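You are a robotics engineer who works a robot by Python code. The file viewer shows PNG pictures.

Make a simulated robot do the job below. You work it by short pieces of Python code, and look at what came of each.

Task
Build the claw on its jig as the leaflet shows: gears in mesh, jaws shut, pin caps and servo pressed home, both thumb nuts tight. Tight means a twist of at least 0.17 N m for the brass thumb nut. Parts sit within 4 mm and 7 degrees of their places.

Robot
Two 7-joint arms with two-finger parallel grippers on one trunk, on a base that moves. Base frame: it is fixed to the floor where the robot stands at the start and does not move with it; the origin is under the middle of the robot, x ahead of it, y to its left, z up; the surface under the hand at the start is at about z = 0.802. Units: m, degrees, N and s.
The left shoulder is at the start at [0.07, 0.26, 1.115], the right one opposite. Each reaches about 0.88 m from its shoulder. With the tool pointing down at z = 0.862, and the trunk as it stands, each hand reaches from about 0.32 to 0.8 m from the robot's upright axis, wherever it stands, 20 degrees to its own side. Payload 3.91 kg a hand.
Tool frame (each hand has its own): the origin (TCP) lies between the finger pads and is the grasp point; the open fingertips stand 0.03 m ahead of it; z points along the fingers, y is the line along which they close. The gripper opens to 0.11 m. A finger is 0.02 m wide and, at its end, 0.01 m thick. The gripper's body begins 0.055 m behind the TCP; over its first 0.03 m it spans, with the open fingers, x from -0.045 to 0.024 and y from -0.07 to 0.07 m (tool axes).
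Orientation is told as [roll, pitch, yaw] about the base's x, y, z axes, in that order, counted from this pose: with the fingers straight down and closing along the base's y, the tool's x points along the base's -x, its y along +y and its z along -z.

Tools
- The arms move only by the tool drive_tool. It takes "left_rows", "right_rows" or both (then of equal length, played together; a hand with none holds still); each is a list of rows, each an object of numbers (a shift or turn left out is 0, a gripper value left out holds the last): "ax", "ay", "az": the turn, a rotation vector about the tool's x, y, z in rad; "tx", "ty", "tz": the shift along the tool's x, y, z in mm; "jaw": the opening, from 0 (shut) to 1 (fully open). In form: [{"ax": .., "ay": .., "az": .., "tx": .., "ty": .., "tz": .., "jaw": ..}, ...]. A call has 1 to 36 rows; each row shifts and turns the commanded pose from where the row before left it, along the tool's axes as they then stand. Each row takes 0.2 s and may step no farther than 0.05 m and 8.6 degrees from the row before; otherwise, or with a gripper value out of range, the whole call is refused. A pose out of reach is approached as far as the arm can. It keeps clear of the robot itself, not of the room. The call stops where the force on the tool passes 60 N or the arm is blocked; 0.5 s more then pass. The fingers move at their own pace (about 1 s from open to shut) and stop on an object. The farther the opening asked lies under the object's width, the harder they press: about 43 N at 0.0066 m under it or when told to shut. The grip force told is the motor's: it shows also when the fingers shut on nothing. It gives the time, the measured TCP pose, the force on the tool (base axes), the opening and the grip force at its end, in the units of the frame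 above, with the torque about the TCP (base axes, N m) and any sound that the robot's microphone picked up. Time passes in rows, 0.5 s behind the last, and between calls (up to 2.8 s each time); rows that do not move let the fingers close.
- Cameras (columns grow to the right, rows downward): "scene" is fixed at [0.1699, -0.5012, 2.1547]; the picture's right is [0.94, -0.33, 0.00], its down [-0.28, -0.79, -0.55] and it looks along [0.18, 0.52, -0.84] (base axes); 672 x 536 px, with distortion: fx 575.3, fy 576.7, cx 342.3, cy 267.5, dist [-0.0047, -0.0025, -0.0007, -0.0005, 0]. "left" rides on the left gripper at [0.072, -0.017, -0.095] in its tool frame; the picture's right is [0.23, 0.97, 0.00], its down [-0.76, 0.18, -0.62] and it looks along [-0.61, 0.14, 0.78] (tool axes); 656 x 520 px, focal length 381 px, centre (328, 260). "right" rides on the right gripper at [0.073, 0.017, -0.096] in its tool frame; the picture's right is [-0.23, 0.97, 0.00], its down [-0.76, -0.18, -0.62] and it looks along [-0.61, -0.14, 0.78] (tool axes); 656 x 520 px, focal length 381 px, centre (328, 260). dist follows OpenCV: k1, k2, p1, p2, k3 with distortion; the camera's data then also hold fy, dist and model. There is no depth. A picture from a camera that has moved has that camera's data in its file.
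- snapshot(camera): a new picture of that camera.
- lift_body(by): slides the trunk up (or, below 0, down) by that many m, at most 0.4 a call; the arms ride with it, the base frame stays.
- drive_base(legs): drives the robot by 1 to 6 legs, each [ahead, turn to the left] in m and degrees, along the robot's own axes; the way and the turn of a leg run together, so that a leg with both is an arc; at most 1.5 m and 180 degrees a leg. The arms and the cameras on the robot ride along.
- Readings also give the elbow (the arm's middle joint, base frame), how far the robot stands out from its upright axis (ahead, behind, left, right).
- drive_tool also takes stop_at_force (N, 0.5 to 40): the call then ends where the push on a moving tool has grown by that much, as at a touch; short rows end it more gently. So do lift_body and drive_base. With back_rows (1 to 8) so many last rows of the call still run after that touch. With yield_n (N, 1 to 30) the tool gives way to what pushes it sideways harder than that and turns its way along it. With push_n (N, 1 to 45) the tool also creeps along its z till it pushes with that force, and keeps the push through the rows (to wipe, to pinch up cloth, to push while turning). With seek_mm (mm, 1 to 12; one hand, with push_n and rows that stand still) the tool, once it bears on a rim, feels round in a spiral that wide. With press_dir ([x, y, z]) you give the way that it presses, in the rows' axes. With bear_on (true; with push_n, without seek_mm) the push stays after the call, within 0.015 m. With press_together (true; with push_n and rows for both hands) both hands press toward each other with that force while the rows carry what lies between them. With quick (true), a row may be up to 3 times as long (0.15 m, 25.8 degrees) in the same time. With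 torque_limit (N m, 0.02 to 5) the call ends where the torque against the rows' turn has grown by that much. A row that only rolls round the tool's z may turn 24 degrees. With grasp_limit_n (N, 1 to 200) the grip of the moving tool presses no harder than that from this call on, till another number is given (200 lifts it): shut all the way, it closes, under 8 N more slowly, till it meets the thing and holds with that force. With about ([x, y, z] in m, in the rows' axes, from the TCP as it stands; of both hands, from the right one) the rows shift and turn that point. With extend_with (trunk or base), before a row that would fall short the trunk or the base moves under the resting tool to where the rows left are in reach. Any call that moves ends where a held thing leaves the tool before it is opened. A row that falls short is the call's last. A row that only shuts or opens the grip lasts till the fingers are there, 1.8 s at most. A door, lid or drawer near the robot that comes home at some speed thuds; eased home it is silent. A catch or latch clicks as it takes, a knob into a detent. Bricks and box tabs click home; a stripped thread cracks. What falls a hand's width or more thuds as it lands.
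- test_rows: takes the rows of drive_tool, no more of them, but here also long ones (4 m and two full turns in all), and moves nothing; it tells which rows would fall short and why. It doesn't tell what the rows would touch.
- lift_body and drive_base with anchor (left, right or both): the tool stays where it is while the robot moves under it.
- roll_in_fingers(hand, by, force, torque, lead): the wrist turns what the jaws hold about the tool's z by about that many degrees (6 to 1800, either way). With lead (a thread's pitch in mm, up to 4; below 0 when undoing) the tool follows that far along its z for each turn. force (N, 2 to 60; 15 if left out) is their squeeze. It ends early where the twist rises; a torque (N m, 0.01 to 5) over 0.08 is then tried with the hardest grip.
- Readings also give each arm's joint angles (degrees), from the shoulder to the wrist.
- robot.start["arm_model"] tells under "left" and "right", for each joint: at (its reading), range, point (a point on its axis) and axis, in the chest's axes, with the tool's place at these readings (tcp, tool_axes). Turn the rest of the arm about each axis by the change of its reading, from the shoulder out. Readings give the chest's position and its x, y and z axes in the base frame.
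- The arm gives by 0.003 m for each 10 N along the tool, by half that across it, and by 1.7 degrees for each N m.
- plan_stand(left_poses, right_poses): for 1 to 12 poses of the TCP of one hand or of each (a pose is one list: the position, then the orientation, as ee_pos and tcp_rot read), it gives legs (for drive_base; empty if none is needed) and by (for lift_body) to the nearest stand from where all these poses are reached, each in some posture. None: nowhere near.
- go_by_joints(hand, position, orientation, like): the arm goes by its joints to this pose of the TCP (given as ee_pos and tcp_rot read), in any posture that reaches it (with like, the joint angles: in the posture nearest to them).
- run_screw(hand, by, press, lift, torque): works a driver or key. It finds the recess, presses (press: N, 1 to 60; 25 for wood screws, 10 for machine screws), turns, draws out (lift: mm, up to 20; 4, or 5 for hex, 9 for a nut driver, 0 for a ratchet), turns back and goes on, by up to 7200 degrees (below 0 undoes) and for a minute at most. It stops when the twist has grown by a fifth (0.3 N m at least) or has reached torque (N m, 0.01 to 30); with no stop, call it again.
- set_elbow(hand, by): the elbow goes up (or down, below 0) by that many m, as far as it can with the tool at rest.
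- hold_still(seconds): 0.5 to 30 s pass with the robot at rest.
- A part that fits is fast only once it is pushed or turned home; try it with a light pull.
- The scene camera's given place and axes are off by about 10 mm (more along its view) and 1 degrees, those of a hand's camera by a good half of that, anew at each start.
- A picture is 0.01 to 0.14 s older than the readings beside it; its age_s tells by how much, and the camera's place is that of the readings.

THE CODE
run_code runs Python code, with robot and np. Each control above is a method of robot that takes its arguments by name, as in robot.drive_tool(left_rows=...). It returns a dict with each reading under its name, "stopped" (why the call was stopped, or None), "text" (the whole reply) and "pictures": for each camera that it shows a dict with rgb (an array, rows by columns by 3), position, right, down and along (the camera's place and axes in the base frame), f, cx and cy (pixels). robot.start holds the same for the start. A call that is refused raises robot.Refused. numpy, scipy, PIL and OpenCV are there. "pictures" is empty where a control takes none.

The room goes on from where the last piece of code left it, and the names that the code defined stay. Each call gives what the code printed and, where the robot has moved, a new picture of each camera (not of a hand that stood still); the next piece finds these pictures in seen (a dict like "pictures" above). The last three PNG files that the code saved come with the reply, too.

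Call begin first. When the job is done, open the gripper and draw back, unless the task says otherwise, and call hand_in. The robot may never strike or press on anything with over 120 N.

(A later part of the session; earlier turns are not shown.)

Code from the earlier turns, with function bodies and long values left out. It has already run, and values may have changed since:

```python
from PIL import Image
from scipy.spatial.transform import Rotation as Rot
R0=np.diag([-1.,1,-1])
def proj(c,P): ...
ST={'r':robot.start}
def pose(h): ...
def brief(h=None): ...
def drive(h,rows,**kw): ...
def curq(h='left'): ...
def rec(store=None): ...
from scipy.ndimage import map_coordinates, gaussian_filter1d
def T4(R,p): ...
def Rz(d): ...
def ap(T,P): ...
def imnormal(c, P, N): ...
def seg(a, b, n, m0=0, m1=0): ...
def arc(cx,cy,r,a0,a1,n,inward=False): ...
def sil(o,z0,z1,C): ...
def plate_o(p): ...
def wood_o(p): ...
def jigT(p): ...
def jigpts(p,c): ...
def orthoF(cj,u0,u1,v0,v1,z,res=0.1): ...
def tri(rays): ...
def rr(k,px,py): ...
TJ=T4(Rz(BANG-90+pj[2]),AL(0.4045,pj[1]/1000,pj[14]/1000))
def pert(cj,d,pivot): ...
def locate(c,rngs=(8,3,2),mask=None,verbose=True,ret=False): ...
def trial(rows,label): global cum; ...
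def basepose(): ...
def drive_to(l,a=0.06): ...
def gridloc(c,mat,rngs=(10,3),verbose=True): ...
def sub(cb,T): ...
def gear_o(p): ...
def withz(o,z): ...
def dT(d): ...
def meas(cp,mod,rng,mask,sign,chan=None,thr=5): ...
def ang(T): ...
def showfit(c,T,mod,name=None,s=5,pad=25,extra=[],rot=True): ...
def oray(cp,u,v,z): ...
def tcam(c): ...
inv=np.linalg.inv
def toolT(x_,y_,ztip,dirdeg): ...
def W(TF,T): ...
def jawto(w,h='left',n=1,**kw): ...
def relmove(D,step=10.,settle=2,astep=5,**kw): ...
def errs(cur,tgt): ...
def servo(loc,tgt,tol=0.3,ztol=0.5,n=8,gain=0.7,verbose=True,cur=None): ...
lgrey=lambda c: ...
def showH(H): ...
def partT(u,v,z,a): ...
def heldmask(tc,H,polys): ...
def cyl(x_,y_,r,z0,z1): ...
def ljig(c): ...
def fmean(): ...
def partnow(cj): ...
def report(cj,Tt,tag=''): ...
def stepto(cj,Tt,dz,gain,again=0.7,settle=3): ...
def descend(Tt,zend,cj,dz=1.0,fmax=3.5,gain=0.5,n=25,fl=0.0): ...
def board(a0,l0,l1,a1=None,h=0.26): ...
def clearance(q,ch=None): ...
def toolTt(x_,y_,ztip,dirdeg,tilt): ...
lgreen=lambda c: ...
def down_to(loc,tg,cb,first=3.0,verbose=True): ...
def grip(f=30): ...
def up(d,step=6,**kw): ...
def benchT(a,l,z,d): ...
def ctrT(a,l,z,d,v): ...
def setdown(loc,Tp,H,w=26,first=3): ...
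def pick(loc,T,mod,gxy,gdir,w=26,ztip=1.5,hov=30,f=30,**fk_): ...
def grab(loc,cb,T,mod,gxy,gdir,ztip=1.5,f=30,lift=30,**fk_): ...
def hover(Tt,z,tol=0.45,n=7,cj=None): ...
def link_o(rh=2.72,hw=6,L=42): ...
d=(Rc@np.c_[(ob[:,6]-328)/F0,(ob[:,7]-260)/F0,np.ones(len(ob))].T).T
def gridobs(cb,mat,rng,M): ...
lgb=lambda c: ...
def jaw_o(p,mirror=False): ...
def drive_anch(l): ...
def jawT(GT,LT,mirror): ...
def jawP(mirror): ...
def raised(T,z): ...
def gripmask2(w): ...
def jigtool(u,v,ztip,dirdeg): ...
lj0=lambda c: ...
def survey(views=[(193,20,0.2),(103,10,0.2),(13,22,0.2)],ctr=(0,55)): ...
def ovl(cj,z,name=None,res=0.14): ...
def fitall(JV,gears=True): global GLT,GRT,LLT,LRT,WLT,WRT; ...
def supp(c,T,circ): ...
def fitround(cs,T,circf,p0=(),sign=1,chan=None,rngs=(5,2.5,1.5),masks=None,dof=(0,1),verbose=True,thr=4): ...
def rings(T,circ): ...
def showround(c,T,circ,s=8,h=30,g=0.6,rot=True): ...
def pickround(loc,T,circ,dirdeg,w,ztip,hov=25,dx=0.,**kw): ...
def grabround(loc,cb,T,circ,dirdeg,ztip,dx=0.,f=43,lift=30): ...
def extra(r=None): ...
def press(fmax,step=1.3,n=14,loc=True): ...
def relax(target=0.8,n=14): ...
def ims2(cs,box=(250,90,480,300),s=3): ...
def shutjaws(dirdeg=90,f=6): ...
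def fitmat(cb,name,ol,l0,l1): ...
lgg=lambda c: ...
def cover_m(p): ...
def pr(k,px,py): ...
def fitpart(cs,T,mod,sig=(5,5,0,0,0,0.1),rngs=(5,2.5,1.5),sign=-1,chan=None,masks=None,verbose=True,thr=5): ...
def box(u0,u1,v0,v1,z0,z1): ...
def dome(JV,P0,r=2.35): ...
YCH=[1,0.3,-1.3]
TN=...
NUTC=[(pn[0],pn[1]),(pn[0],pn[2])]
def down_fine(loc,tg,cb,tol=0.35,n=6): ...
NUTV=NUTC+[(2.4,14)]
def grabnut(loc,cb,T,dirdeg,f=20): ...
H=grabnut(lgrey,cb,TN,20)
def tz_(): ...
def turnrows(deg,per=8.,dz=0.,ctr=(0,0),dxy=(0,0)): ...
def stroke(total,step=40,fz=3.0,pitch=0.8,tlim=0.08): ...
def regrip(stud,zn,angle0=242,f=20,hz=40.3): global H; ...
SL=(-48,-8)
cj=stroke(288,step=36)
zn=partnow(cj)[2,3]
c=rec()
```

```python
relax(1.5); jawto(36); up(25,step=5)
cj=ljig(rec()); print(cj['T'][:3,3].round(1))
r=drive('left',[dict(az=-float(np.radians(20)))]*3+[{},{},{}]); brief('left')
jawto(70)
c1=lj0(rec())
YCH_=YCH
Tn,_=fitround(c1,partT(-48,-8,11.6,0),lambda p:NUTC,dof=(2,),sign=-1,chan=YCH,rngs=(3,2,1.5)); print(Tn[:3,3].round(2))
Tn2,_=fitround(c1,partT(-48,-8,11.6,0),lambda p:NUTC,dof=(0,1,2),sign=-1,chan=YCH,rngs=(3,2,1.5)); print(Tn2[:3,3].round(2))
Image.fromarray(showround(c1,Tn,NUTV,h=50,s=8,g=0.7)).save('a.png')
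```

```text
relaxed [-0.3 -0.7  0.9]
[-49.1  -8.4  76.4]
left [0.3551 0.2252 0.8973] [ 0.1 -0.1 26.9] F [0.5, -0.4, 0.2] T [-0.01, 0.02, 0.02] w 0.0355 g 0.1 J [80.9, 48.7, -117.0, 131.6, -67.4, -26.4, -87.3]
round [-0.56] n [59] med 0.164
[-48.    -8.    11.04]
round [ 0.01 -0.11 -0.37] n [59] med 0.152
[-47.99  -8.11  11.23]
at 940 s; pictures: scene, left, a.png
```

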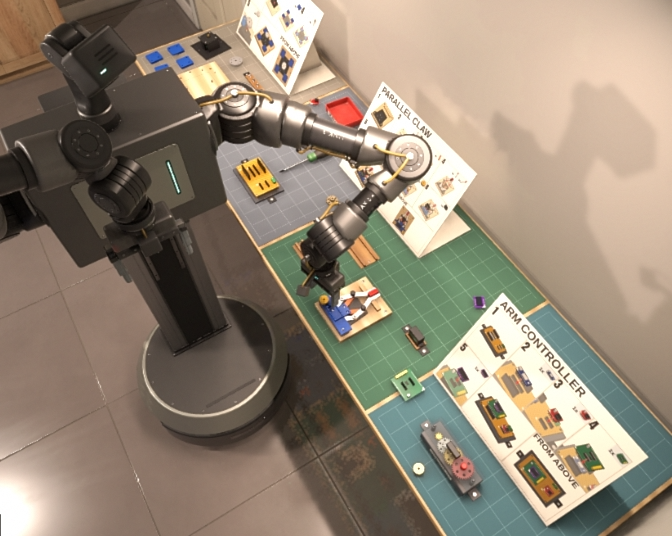

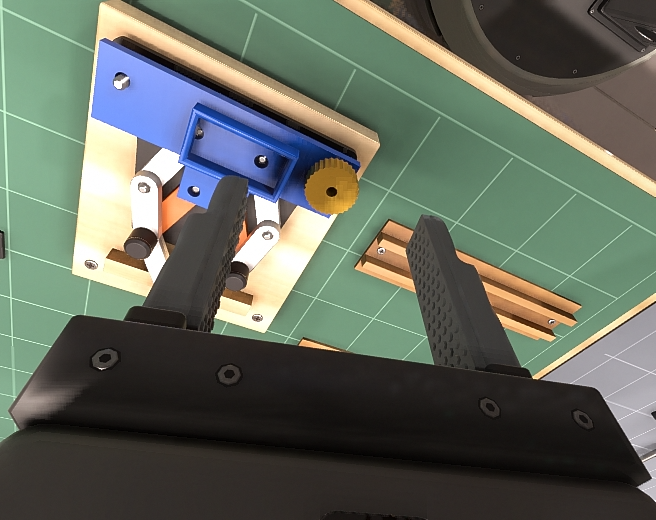

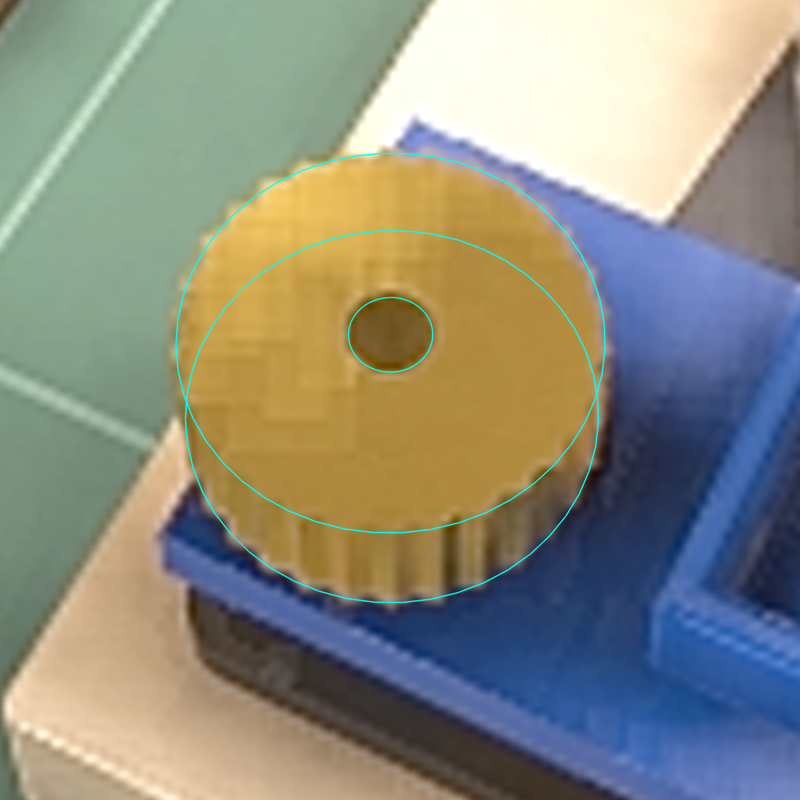

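```python
jawto(36)
def regrip2(stud,zn,angle0=242,f=20,hz=40.3,w=36):
    # from above
    global H
    cj=ljig(rec())
    cur=(np.degrees(np.arctan2(-cj['T'][1,0],-cj['T'][0,0]))-90); back=(angle0-cur)%360; j7=curq()[6]
    if back>340: back-=360
    assert j7+back<166,(j7,back)
    if abs(back)>2:
        n=int(np.ceil(abs(back)/22)); r=drive('left',[dict(az=-float(np.radians(back/n)))]*n+[{},{},{}]); assert not r['stopped'],r['stopped']
    for hh in (hz+12,hz):
        tgt=T4(Rz(angle0+90)@R0,[stud[0],stud[1],zn+hh]); cj=ljig(rec())
        for i in range(8):
            e,a=errs(cj['T'],tgt)
            if np.hypot(*e[:2])<0.4 and abs(e[2])<0.5: break
            g=0.85 if np.linalg.norm(e)>3 else 0.5
            relmove(inv(cj['T'])@T4(Rot.from_rotvec(np.radians(a)*0.5).as_matrix()@cj['T'][:3,:3],cj['T'][:3,3]+e*g),settle=3); cj=ljig(rec())
        print('err',errs(cj['T'],tgt)[0].round(2),fmean().round(1))
    drive('left',[dict(jaw=0),{},{},{}],grasp_limit_n=f); cj=ljig(rec())
    H=inv(cj['T'])@partT(stud[0],stud[1],zn,angle0); H[1,3]=0; showH(H); print('w',ST['r']['left_width'],ST['r']['left_finger_force'],'F',fmean().round(1),'tip z',round(cj['T'][2,3]-30.75,2))
    return cj
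zn=11.5
cj=regrip2(SL,zn)
cj=stroke(288,step=36,fz=1.5); zn=partnow(cj)[2,3]; print(zn)
```

```text
err [ 0.27 -0.11  0.02] [0.1 0.4 0.2]
err [-0.39 -0.08  0.19] [0.2 0.  0.2]
in tool [ 0.21  0.   39.89] rot [0.29 0.42 0.11]
w 0.0239 20.8 F [-0.1 -0.2  0.6] tip z 20.64
36 z 11.48 [-47.91  -7.87] ang -123.5 F [-0.4 -1.7  1.5] Tz -0.05 J7 132.5 stopped in row 3 (left hand): the torque grew by the amount asked; the commanded pose is now the measured one {'stopped': 'stopped in row 3 (left hand): the torque grew by the amount asked; the commanded pose is now the measured one', 'stopped in row 3 (left hand)': 'the torque grew by the amount asked; the commanded pose is now the measured one'}
11.480595735189333
at 957 s; pictures: scene, left
```

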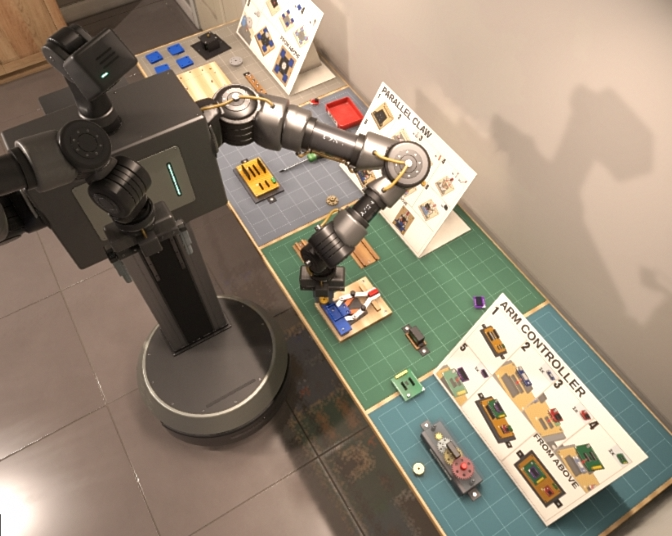

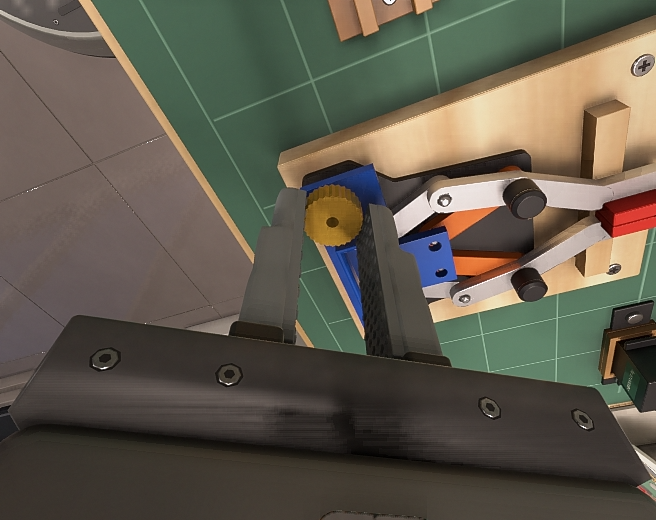

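```python
def creep(n,deg=3.,tstop=0.2,tl=0.3):
    for i in range(n):
        r=drive('left',turnrows(deg,per=1.5,dz=0,ctr=H[:2,3])+[{},{},{}],torque_limit=tl)
        c=rec(); cj=ljig(c); P=partnow(cj)
        print(i,'ang',round(ang(P),1),'z',round(P[2,3],2),'F',fmean().round(1),'T',r['left_torque'],'w',r['left_width'],'J7',curq()[6],extra())
        if r['stopped'] or abs(tz_())>tstop: break
    return cj
cj=creep(6,3,tstop=0.13)
```

```text
0 ang -126.5 z 11.46 F [-0.1 -0.4  0.8] T [0.01, -0.01, 0.02] w 0.0239 J7 129.5 {}
1 ang -129.4 z 11.46 F [ 0.1 -0.   0.9] T [-0.05, 0.04, 0.06] w 0.0239 J7 126.5 {}
2 ang -132.5 z 11.46 F [-2.4  0.7  0.7] T [0.03, -0.04, 0.08] w 0.0239 J7 123.4 {}
3 ang -135.3 z 11.46 F [-0.8 -0.3  0.4] T [0.0, 0.01, 0.03] w 0.0239 J7 120.7 {}
4 ang -138.3 z 11.46 F [-0.5 -0.4  1.1] T [-0.03, 0.0, 0.03] w 0.0239 J7 117.6 {}
5 ang -141.4 z 11.45 F [-0.5 -0.1  0.2] T [-0.03, 0.0, 0.03] w 0.0239 J7 114.5 {}
at 964 s; pictures: scene, left
```

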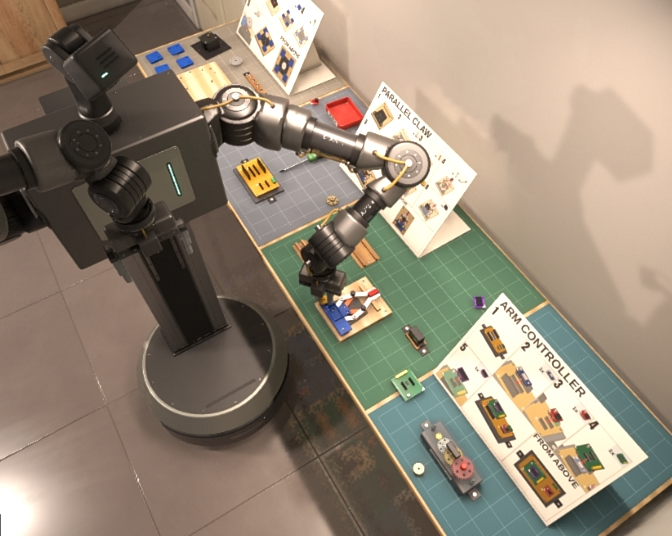

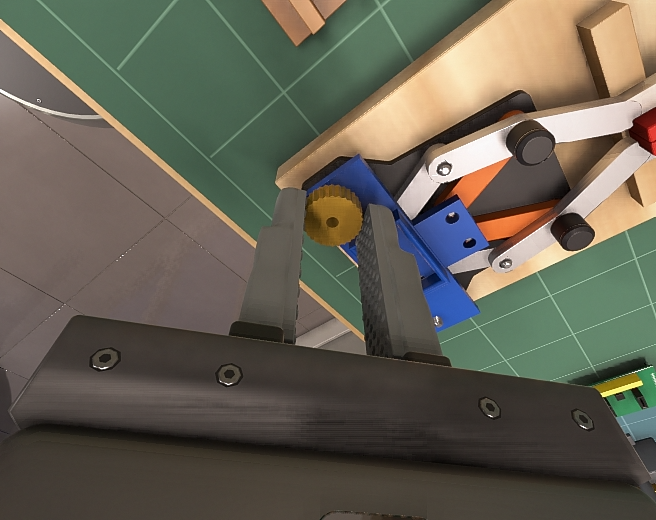

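```python
def stroke2(total,step=24,fz=1.0,pitch=0.8,tlim=0.14,per=4.,tstop=0.12):
    done=0
    while done<total-1:
        d=min(step,total-done); F=fmean(); p,R=pose('left'); Ft=R.T@TJ[:3,:3]@F
        dz=np.clip((fz-F[2])*0.1,-0.4,0.15); dxy=np.clip(Ft[:2]*0.08,-0.3,0.3)
        r=drive('left',turnrows(d,per=per,dz=dz,ctr=H[:2,3],dxy=dxy)+[{},{},{}],torque_limit=tlim); done+=d
        cj=ljig(rec()); P=partnow(cj)
        print(done,'z',round(P[2,3],2),'tip',round(cj['T'][2,3]-30.75,2),P[:2,3].round(2),'ang',round(ang(P),1),'F',fmean().round(1),'T',r['left_torque'],'J7',curq()[6],r['stopped'])
        if r['stopped'] or abs(tz_())>tstop: break
    return cj
cj=stroke2(260)
```

```text
24 z 11.46 tip 20.6 [-47.84  -8.  ] ang -165.3 F [-0.4 -0.3  2.3] T [-0.06, 0.03, -0.03] J7 90.8 None
48 z 11.43 tip 20.57 [-47.88  -7.88] ang -167.7 F [ 0.7 -0.8  0.2] T [-0.01, 0.03, -0.05] J7 88.3 stopped in row 3 (left hand): the torque grew by the amount asked; the commanded pose is now the measured one
at 967 s; pictures: scene, left
```

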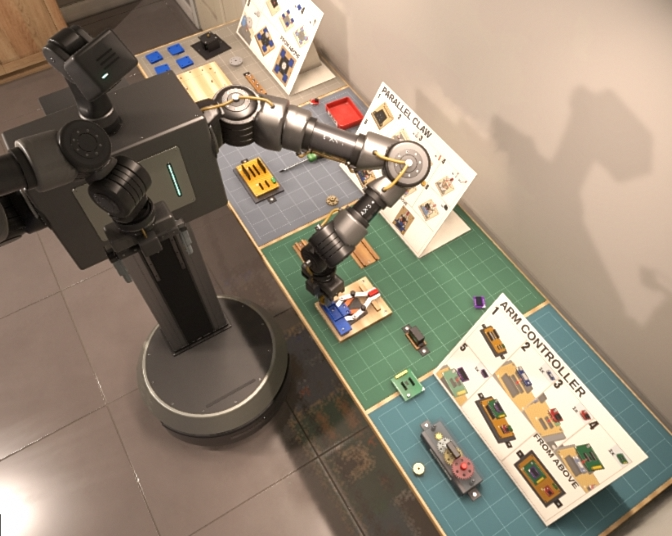

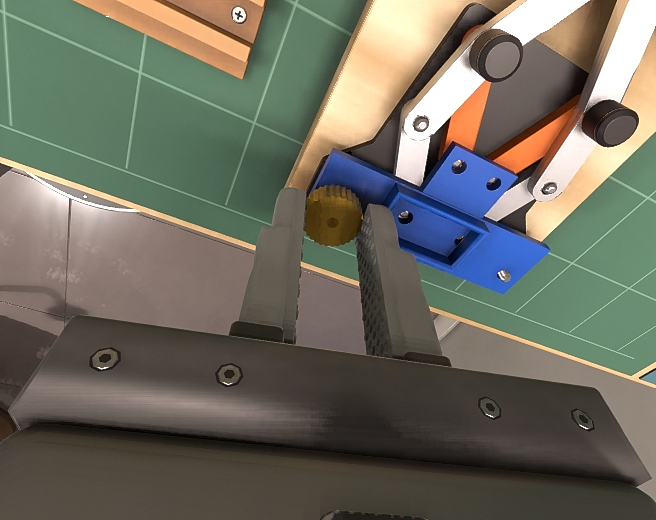

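```python
ims=[]
def nutcrop(c,s=5):
    im=np.asarray(c['rgb'])[175:255,290:375]; im=(255*(im/255.)**0.55).astype(np.uint8)
    return np.asarray(Image.fromarray(im).resize((85*s,80*s),Image.LANCZOS))
ims.append(nutcrop(rec()))
for i in range(5):
    r=drive('left',turnrows(3,per=1.,dz=0,ctr=H[:2,3])+[{},{},{}],torque_limit=0.3)
    c=rec(); cj=ljig(c); P=partnow(cj); ims.append(nutcrop(c))
    print(i,'ang',round(ang(P),1),'z',round(P[2,3],2),'F',fmean().round(1),'T',r['left_torque'],'w',r['left_width'],'J7',curq()[6],extra())
    if r['stopped'] or abs(tz_())>0.2: break
while len(ims)<6: ims.append(ims[-1]*0)
Image.fromarray(np.vstack([np.hstack(ims[:3]),np.hstack(ims[3:])])).save('a.png')
print(r['text'])
```

```text
0 ang -170.5 z 11.46 F [-0.2 -0.7  2.2] T [0.01, 0.0, 0.05] w 0.0242 J7 85.3 {}
1 ang -173.5 z 11.49 F [-0.4 -0.5  1.6] T [-0.01, 0.0, 0.06] w 0.0242 J7 82.1 {}
2 ang -176.5 z 11.5 F [-0.4 -0.7  0.2] T [-0.08, 0.0, 0.04] w 0.0242 J7 79.0 {}
3 ang -179.5 z 11.5 F [-0.7 -0.6  0.3] T [-0.01, 0.04, 0.08] w 0.0242 J7 76.4 {}
4 ang 177.6 z 11.49 F [-0.8 -0.2  0.2] T [-0.01, 0.04, 0.06] w 0.0242 J7 73.4 {}
clock: 975.9
left_ee_pos: [0.3536, 0.2245, 0.8721]
left_tcp_rot: [0.4, -0.3, -169.3]
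left_wrist_force: [0.6, 1.3, -0.4]
left_mean force: [-0.41, 0.76, 0.25]
left_torque: [-0.01, 0.04, 0.06]
left_width: 0.0242
left_finger_force: 21.3
left_joint angles: [77.8, 49.0, -116.3, 129.4, -65.6, -28.5, 73.4]
left_elbow: [0.5687, 0.274, 1.2281]
right_ee_pos: [0.0239, 0.1655, 1.2904]
right_tcp_rot: [0.1, -0.2, -76.8]
right_wrist_force: [-0.4, -0.6, -0.6]
right_mean force: [-0.36, -0.23, -0.25]
right_torque: [0.01, 0.0, 0.02]
right_width: 0.11
right_finger_force: 0.1
right_joint angles: [141.1, 8.4, -91.0, 123.4, -61.8, 44.1, -143.7]
right_elbow: [-0.2248, 0.1115, 1.5952]
left joints allow a turn about the tool's z of: [240.0, -90.0]
trunk travel left (down, up): [-0.809, 0.131]
robot x, y, heading: [-0.0193, 0.4748, -76.9]
stands out: [0.426, 0.284, 0.604, 0.351]
chest position: [-0.0197, 0.477, 1.2995]
chest axes: [[0.228, -0.9737, 0.0], [0.9737, 0.228, -0.0001], [0.0001, 0.0, 1.0]]
at 976 s; pictures: scene, left, a.png
```

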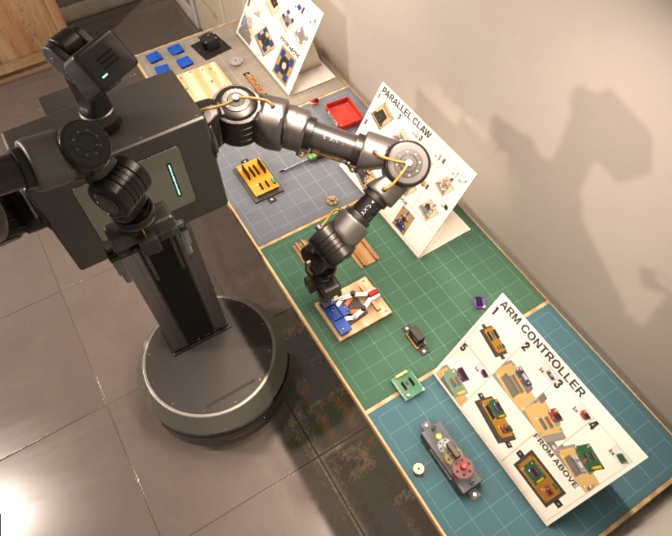

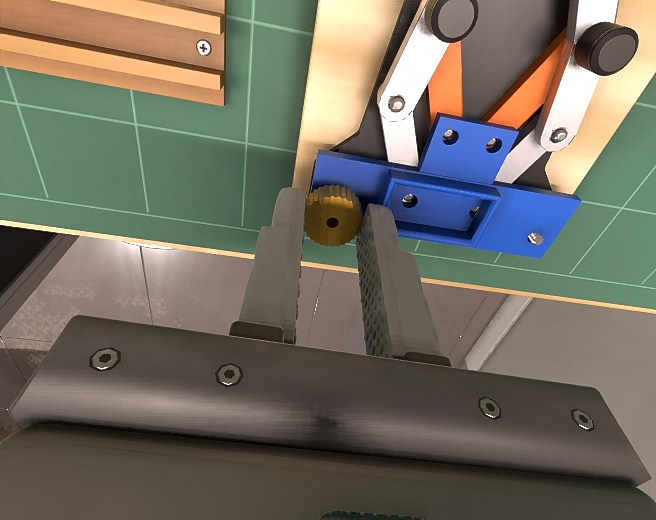

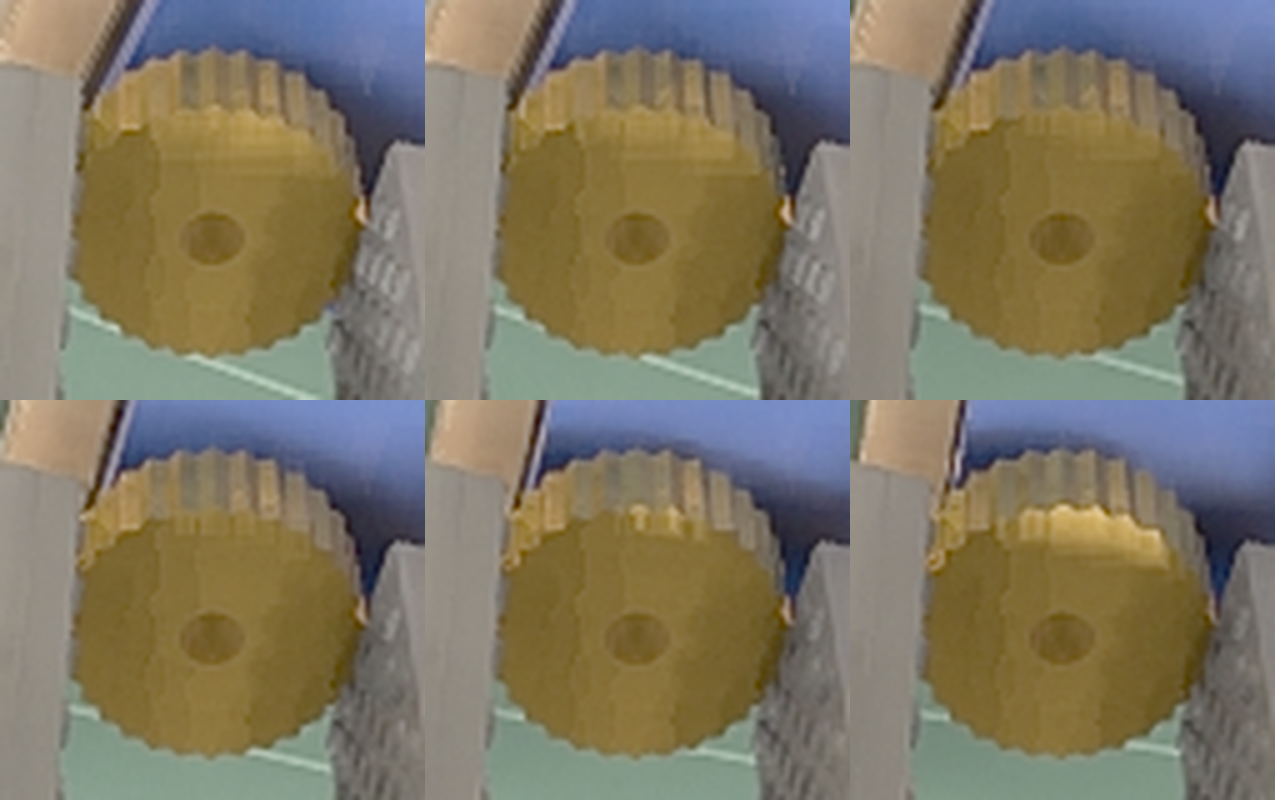

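```python
def creep(n,deg=6.,tstop=0.2,tl=0.3,per=1.5,show=True):
    ims=[nutcrop(rec(),3)]
    for i in range(n):
        F=fmean(); p,R=pose('left'); Ft=R.T@TJ[:3,:3]@F; dxy=np.clip(Ft[:2]*0.05,-0.2,0.2)
        r=drive('left',turnrows(deg,per=per,dz=0,ctr=H[:2,3],dxy=dxy)+[{},{}],torque_limit=tl)
        c=rec(); cj=ljig(c); P=partnow(cj); ims.append(nutcrop(c,3))
        print(i,'ang',round(ang(P),1),'z',round(P[2,3],2),'F',fmean().round(1),'T',r['left_torque'],'w',r['left_width'],'J7',curq()[6],extra())
        if r['stopped'] or abs(tz_())>tstop or curq()[6]<-150: break
    if show:
        ims=ims[-15:]
        while len(ims)%5: ims.append(ims[-1]*0)
        Image.fromarray(np.vstack([np.hstack(ims[i:i+5]) for i in range(0,len(ims),5)])).save('a.png')
    return cj
cj=creep(14,6,tstop=0.15)
```

```text
0 ang 171.7 z 11.5 F [-0.  -0.2  0.8] T [-0.04, -0.01, 0.15] w 0.0241 J7 67.7 {}
1 ang 165.8 z 11.48 F [-0.7 -0.3  0.5] T [0.04, 0.0, 0.1] w 0.0241 J7 61.4 {}
2 ang 159.6 z 11.43 F [-0.4 -0.7  0. ] T [0.0, 0.01, 0.1] w 0.0241 J7 55.2 {}
3 ang 153.6 z 11.43 F [-0.2 -0.3  0.6] T [0.03, -0.01, 0.12] w 0.0241 J7 49.1 {}
4 ang 147.5 z 11.39 F [-0.6  0.1  0.1] T [0.07, 0.01, 0.02] w 0.0238 J7 43.3 {}
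5 ang 141.6 z 11.5 F [-0.5  0.   0.3] T [0.03, 0.02, 0.08] w 0.0234 J7 36.8 {}
6 ang 135.5 z 11.53 F [0.4 2.2 0.8] T [0.03, -0.05, 0.07] w 0.0237 J7 31.2 {}
7 ang 129.7 z 11.56 F [ 0. -1.  0.] T [0.03, 0.01, 0.08] w 0.0237 J7 25.0 {}
8 ang 123.6 z 11.66 F [1.  2.1 0. ] T [-0.07, -0.01, 0.08] w 0.0237 J7 20.4 {}
9 ang 117.6 z 11.67 F [-0.5 -0.7  0. ] T [0.0, 0.03, 0.11] w 0.024 J7 14.2 {}
10 ang 111.6 z 11.77 F [-0.9 -0.9 -0.2] T [0.02, 0.09, 0.1] w 0.024 J7 8.6 {}
11 ang 105.6 z 11.82 F [-0.3 -0.5  0.3] T [0.03, -0.02, 0.08] w 0.024 J7 2.4 {}
12 ang 99.6 z 11.87 F [-0.4 -1.1 -0.1] T [0.01, 0.04, 0.05] w 0.0238 J7 -3.7 {}
13 ang 93.5 z 11.94 F [-0.5 -0.6  0.3] T [0.05, 0.03, 0.07] w 0.0238 J7 -10.0 {}
at 998 s; pictures: scene, left, a.png
```

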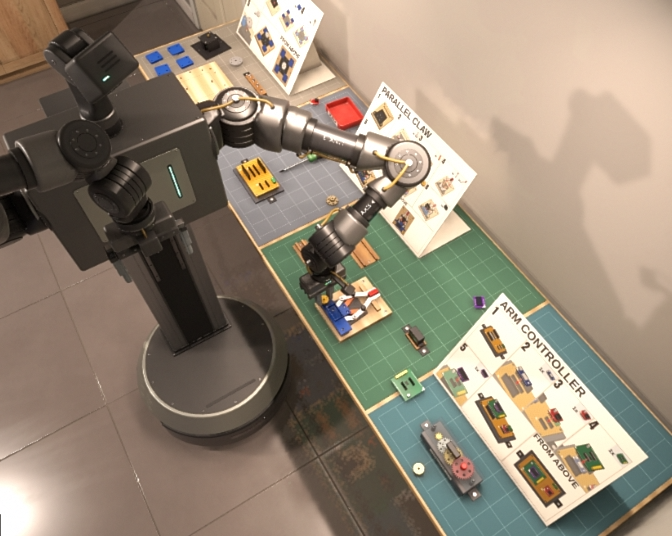

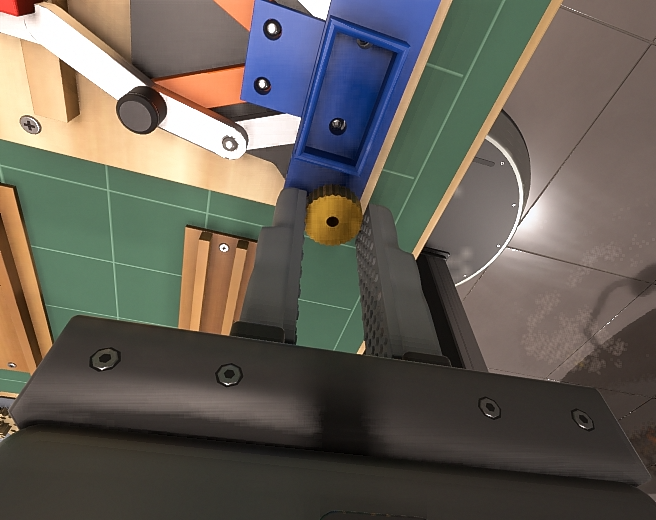

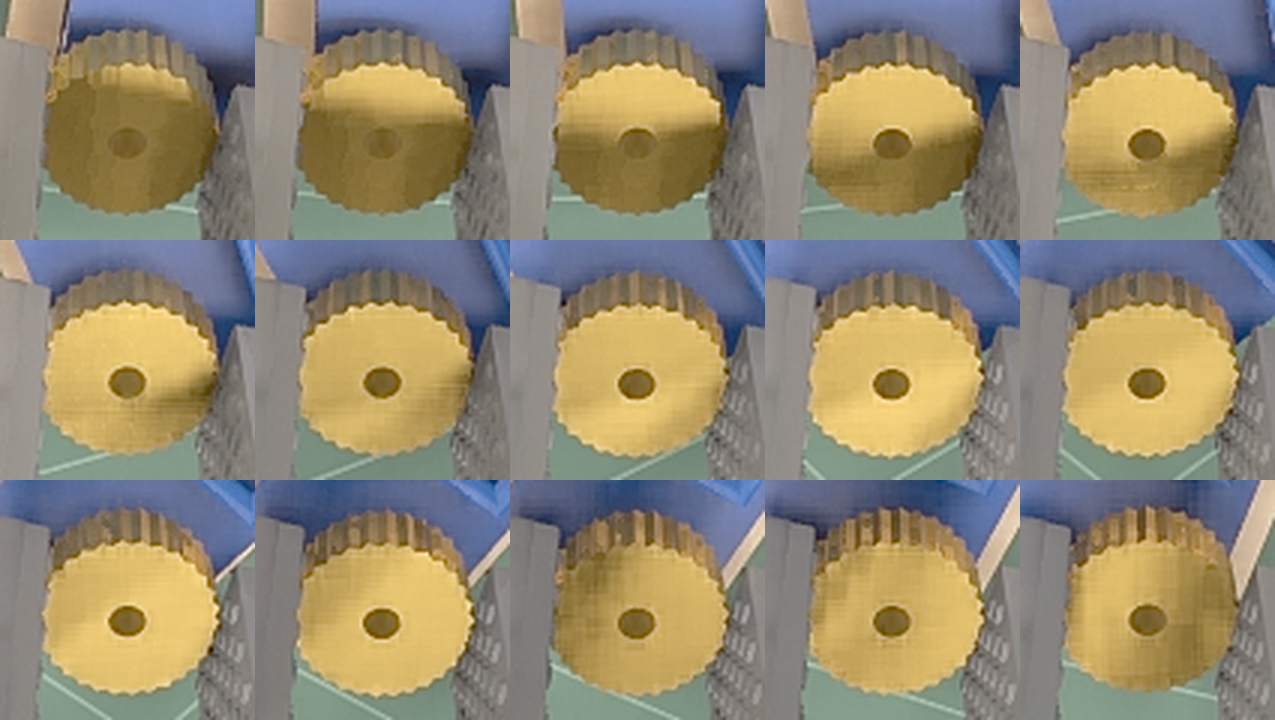

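```python
from scipy.ndimage import map_coordinates
def knurl(c,T,show=False):
    # unwrap top edge of the nut, T nut pose in c's frame
    th=np.radians(np.arange(0,360,0.5)); out=[]
    g=np.asarray(c['rgb']).astype(float); y=g@np.array(YCH)
    rs=np.arange(11.4,12.9,0.25)
    for r_ in rs:
        P=np.c_[r_*np.cos(th),r_*np.sin(th),np.full_like(th,14.)]
        uv=np.array([proj(c,ap(T,p)) for p in P]); out.append(map_coordinates(y,[uv[:,1],uv[:,0]],order=1))
    return th,np.array(out)
c=rec(); t=tcam(c)
Hn,_=fitround(t,H,lambda p:NUTC,dof=(0,1),sign=-1,chan=YCH,rngs=(3,2,1.5)); showH(Hn)
th,U=knurl(t,Hn); s=U.mean(0)
import matplotlib; matplotlib.use('Agg')
import matplotlib.pyplot as plt
fig,ax=plt.subplots(2,1,figsize=(12,6)); ax[0].plot(np.degrees(th),s); 
from scipy.ndimage import gaussian_filter1d
d=s-gaussian_filter1d(s,12,mode='wrap'); ax[1].plot(np.abs(np.fft.rfft(d))[:60],'o-'); fig.savefig('a.png')
```

```text
round [ 0.41 -0.34] n [27] med 0.188
in tool [ 0.55 -0.41 39.88] rot [0.29 0.42 0.11]
Traceback (most recent call last):
  File "code117", line 14, in <module>
    import matplotlib; matplotlib.use('Agg')
    ^^^^^^^^^^^^^^^^^
ModuleNotFoundError: No module named 'matplotlib'
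at 998 s; pictures: none, as the robot has not moved
```

```python
from scipy.ndimage import gaussian_filter1d
d=s-gaussian_filter1d(s,12,mode='wrap'); sp=np.abs(np.fft.rfft(d))[:60]; print(np.argsort(-sp)[:6],np.sort(-sp)[:6].round(0))
Un=(U-U.min())/(U.max()-U.min())*255
Image.fromarray(Un.astype(np.uint8)).resize((1440,120),Image.BICUBIC).save('a.png')
```

```text
[30 32 29 31 28 13] [-2051.  -834.  -824.  -646.  -610.  -487.]
at 998 s; pictures: a.png
```

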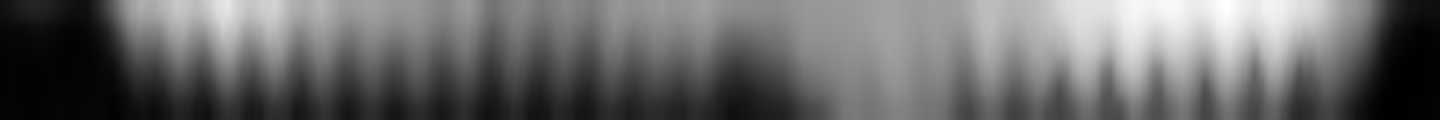

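```python
def kphase(c):
    t=tcam(c)
    Hn,_=fitround(t,H,lambda p:NUTC,dof=(0,1),sign=-1,chan=YCH,rngs=(2,1.5),verbose=False)
    th,U=knurl(t,Hn); s=U.mean(0); d=s-gaussian_filter1d(s,12,mode='wrap')
    w=np.exp(-0.5*((np.degrees(th)-90)/35)**2)+np.exp(-0.5*((np.degrees(th)-280)/25)**2)
    z=(d*w*np.exp(-30j*th)).sum(); return (-np.degrees(np.angle(z))/30)%12
def creep(n,deg=4.,tstop=0.2,tl=0.4,per=1.,show=True,nz=2):
    c=rec(); ims=[nutcrop(c,3)]; k0=kphase(c); slip=0; tot=0
    for i in range(n):
        F=fmean(); p,R=pose('left'); Ft=R.T@TJ[:3,:3]@F; dxy=np.clip(Ft[:2]*0.05,-0.2,0.2)
        r=drive('left',turnrows(deg,per=per,dz=0,ctr=H[:2,3],dxy=dxy)+[{},{}],torque_limit=tl); ex=extra()
        ts=[tz_()]
        for j in range(nz): drive('left',[{}]); ts.append(tz_())
        c=rec(); cj=ljig(c); P=partnow(cj); ims.append(nutcrop(c,3)); k=kphase(c); slip+=(k-k0+6)%12-6; k0=k; tot+=deg
        print(tot,'ang',round(ang(P),1),'slip',round(slip,1),'tip',round(cj['T'][2,3]-30.75,2),'F',fmean().round(1),'Tz',ts,round(np.mean(ts),3),'w',r['left_width'],r['left_finger_force'],'J7',curq()[6],ex)
        if r['stopped'] or np.mean(ts)>tstop or curq()[6]<-150: break
    if show:
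        ims=ims[-15:]
        while len(ims)%5: ims.append(ims[-1]*0)
        Image.fromarray(np.vstack([np.hstack(ims[i:i+5]) for i in range(0,len(ims),5)])).save('a.png')
    return cj
jawto(34)
zn=11.5
cj=regrip2(SL,zn,angle0=242,f=200,hz=39.9)
cj=creep(10,4,tstop=0.2)
```

```text
err [0.11 0.1  0.49] [ 0.1 -0.   0.4]
err [-0.1   0.05  0.49] [ 0.2 -0.5 -0. ]
in tool [ 0.09  0.   40.33] rot [-0.2   0.04 -0.43]
w 0.0233 42.8 F [-0.1  0.2  0.3] tip z 21.08
4 ang -121.9 slip 0.1 tip 21.07 F [1.6 2.3 1.3] Tz [0.15, 0.06, 0.06] 0.09 w 0.0233 43.6 J7 135.0 {}
8 ang -125.6 slip 0.7 tip 21.06 F [1.7 2.1 1. ] Tz [0.12, 0.12, 0.04] 0.093 w 0.0233 43.0 J7 131.3 {}
12 ang -129.8 slip 0.2 tip 21.04 F [-0.3  3.9  1.3] Tz [0.11, 0.08, 0.08] 0.09 w 0.0233 42.8 J7 127.3 {}
16 ang -133.7 slip 0.9 tip 21.04 F [1.5 2.8 0.9] Tz [0.08, 0.1, 0.09] 0.09 w 0.0233 42.9 J7 123.6 {}
20 ang -137.6 slip 0.4 tip 21.05 F [-0.2  3.8  1.4] Tz [0.11, 0.08, 0.03] 0.073 w 0.0233 42.9 J7 120.1 {}
24 ang -141.8 slip 1.7 tip 21.04 F [-0.2 -0.6  0.3] Tz [0.09, 0.08, 0.06] 0.077 w 0.0233 43.0 J7 115.4 {}
28 ang -145.5 slip 1.5 tip 21.05 F [-0.8  3.3  1.2] Tz [0.09, 0.08, 0.08] 0.083 w 0.0233 42.8 J7 112.2 {}
32 ang -149.7 slip 2.2 tip 21.04 F [2.1 2.7 1.4] Tz [0.12, 0.1, 0.06] 0.093 w 0.0233 43.0 J7 106.9 {}
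36 ang -153.5 slip 2.0 tip 21.03 F [1.3 2.8 1.4] Tz [0.16, 0.11, 0.09] 0.12 w 0.0233 43.2 J7 103.2 {}
40 ang -157.8 slip 2.4 tip 21.01 F [0.5 2.7 1.6] Tz [0.22, 0.13, 0.13] 0.16 w 0.0233 43.1 J7 99.0 {}
at 1037 s; pictures: scene, left, a.png
```

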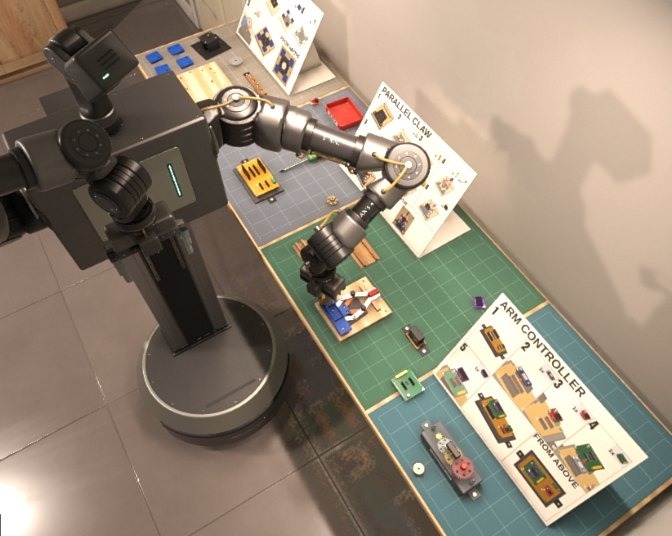

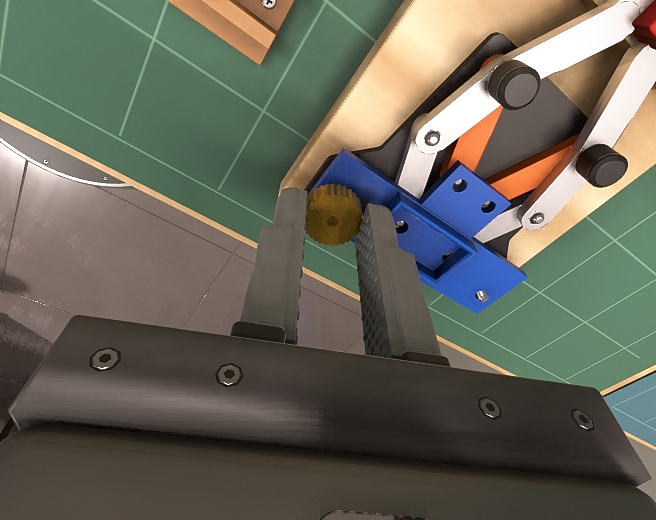

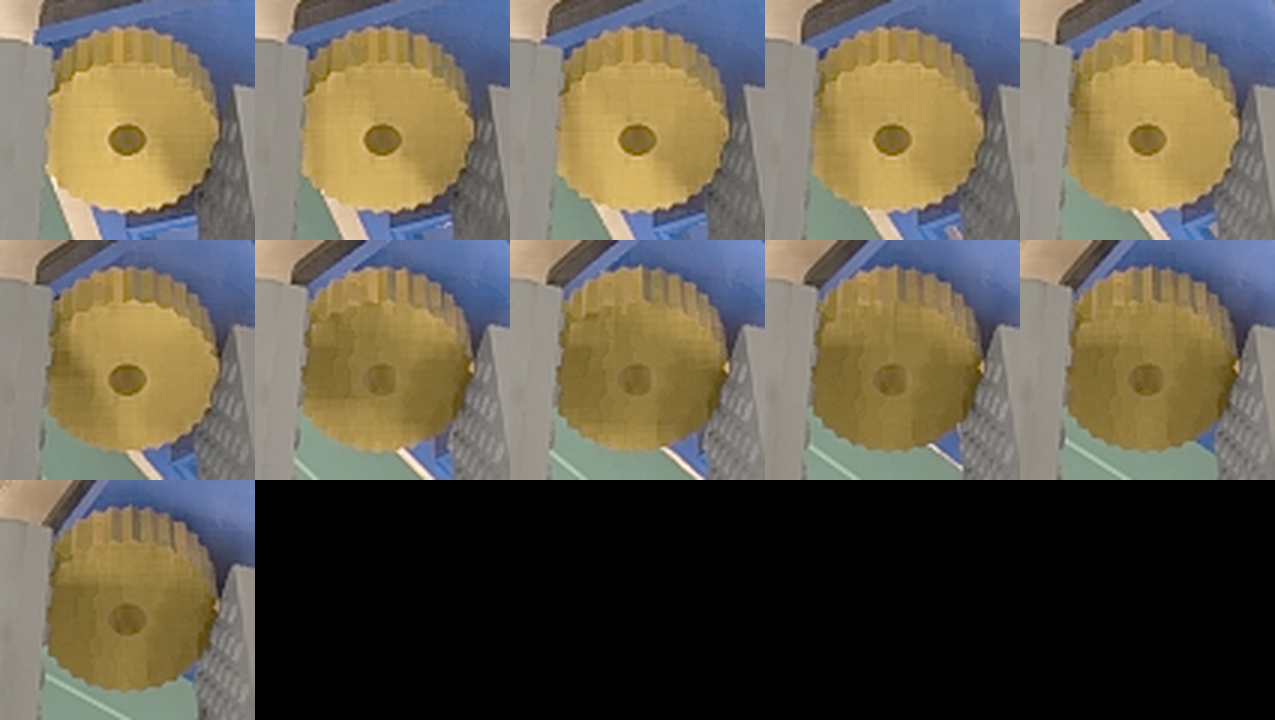

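```python
cj=creep(6,4,tstop=0.22)
```

```text
4 ang -161.5 slip -0.1 tip 21.02 F [-0.4  3.3  1.8] Tz [0.13, 0.12, 0.09] 0.113 w 0.0233 42.5 J7 95.0 {}
8 ang -165.6 slip 0.2 tip 21.0 F [-2.3  1.1  0.5] Tz [0.1, 0.09, 0.05] 0.08 w 0.0233 42.8 J7 90.6 {}
12 ang -169.6 slip 0.3 tip 21.06 F [-0.7 -0.4  0.4] Tz [0.09, 0.09, 0.12] 0.1 w 0.0233 42.6 J7 86.5 {}
16 ang -173.5 slip 0.2 tip 21.08 F [1.  2.3 0.4] Tz [0.2, 0.12, 0.09] 0.137 w 0.0233 43.0 J7 83.1 {}
20 ang -177.7 slip -0.0 tip 21.08 F [-0.8 -0.6  0.4] Tz [0.1, 0.08, 0.07] 0.083 w 0.0233 42.8 J7 79.2 {}
24 ang 178.5 slip -0.3 tip 21.1 F [-0.7 -0.3  0.6] Tz [0.15, 0.12, 0.1] 0.123 w 0.0233 42.9 J7 75.4 {}
at 1052 s; pictures: scene, left, a.png
```

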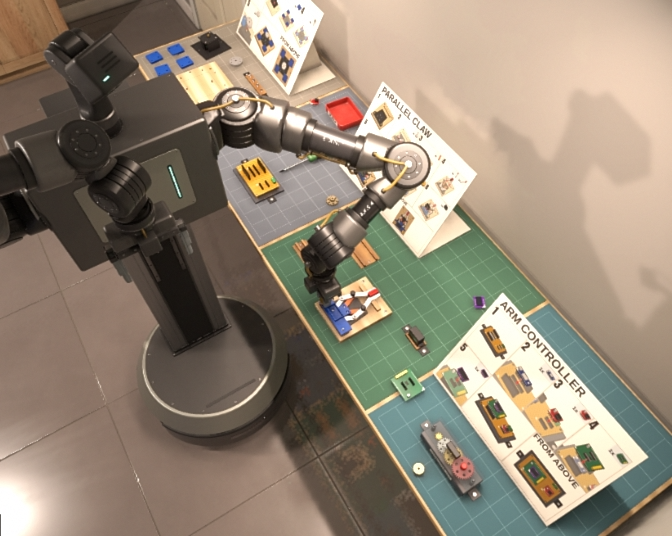

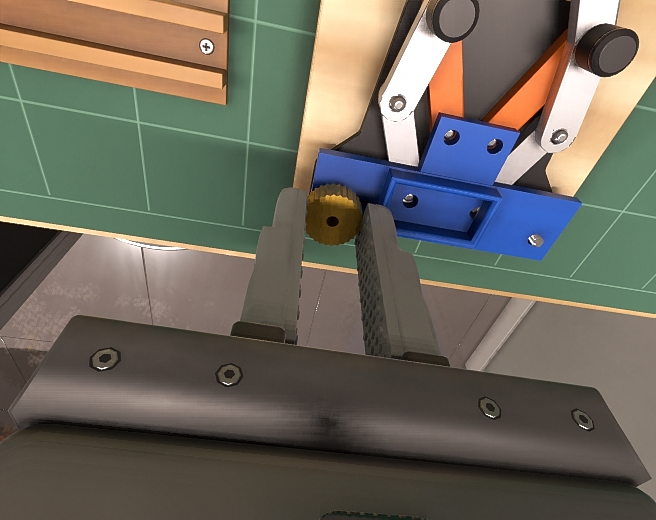

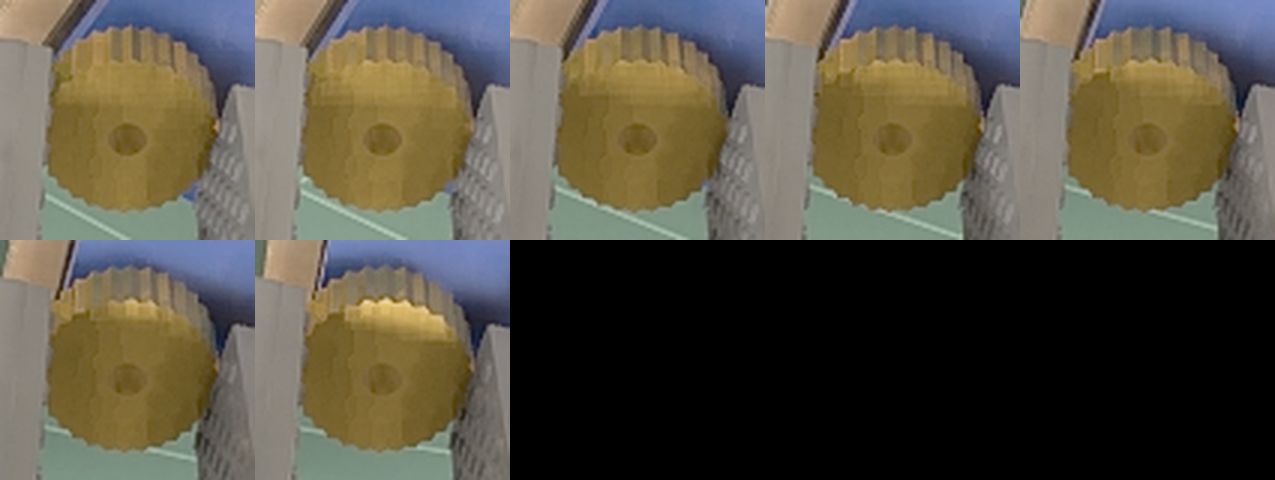

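```python
def trest(n=4):
    ts=[]
    for j in range(n): drive('left',[{}]); ts.append(tz_())
    return round(float(np.mean(ts)),3)
def probe(tl,deg=6,per=0.5):
    t0=trest(); c=rec(); k0=kphase(c); a0=ang(partnow(ljig(c)))
    r=drive('left',turnrows(deg,per=per,ctr=H[:2,3]),torque_limit=tl); t1=tz_(); st=r['stopped']; ex=extra()
    c=rec(); k=kphase(c); a1=ang(partnow(ljig(c)))
    print('limit',tl,'rest',t0,'after',t1,'turned',round((a0-a1+180)%360-180,1),'slip',round((k-k0+6)%12-6,1),'F',fmean().round(1),st and st[:20],{k:v for k,v in ex.items() if 'stopped' not in k})
    return st
for tl in (0.06,0.1,0.14,0.18):
    if not probe(tl): break
```

```text
limit 0.06 rest 0.09 after 0.01 turned 0.3 slip 0.1 F [-1.6  0.2  1. ] stopped in row 2 (le {}
limit 0.1 rest -0.045 after -0.01 turned 0.2 slip 0.0 F [-0.4  0.6  0.6] stopped in row 3 (le {}
limit 0.14 rest -0.03 after -0.04 turned 0.3 slip -0.0 F [ 0.3 -0.1  1.1] stopped in row 3 (le {}
limit 0.18 rest -0.027 after -0.05 turned 0.4 slip 0.1 F [-0.  -0.5  0.1] stopped in row 4 (le {}
at 1061 s; pictures: scene
```

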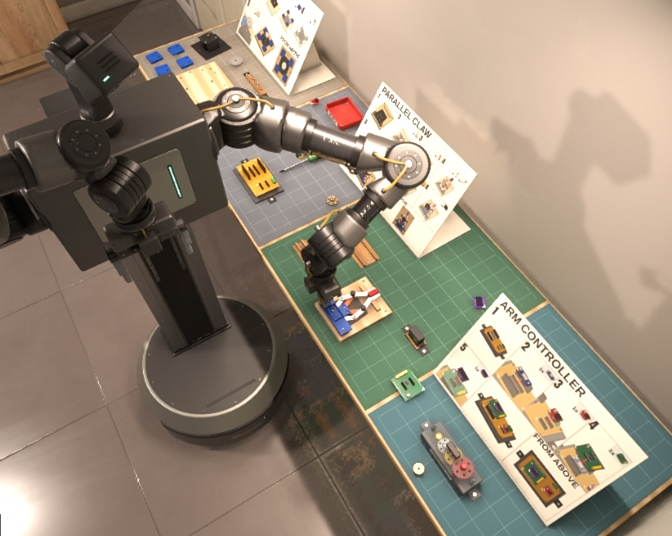

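```python
for tl in (0.22,0.26,0.30):
    if not probe(tl): break
```

```text
limit 0.22 rest -0.035 after -0.05 turned 0.5 slip 0.1 F [-1.2 -0.   0.7] stopped in row 4 (le {}
limit 0.26 rest -0.02 after -0.07 turned 0.7 slip -0.0 F [ 0.3 -0.4  1.6] stopped in row 4 (le {}
limit 0.3 rest -0.053 after -0.06 turned 0.7 slip 0.0 F [-0.8 -1.2  0.5] stopped in row 4 (le {}
at 1068 s; pictures: scene
```

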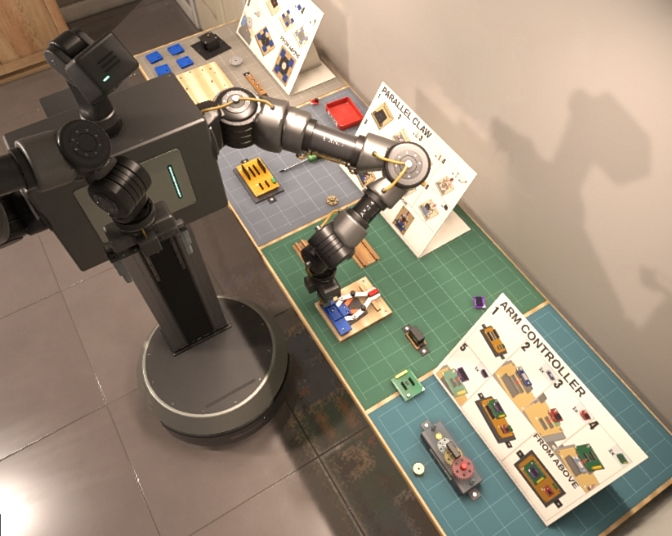

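```python
jawto(40); print(extra()); up(45,step=8); brief('left')
print(TN)
```

```text
{}
left [0.3541 0.2238 0.9183] [  -0.4    0.  -171.5] F [-0.4, 0.0, -0.3] T [0.03, -0.05, -0.05] w 0.0402 g 0.0 J [85.8, 49.2, -115.5, 136.1, -71.2, -21.9, 79.0]
[[  1.       0.       0.     505.5575]
 [  0.       1.       0.     492.307 ]
 [  0.       0.       1.       0.    ]
 [  0.       0.       0.       1.    ]]
at 1071 s; pictures: scene, left
```

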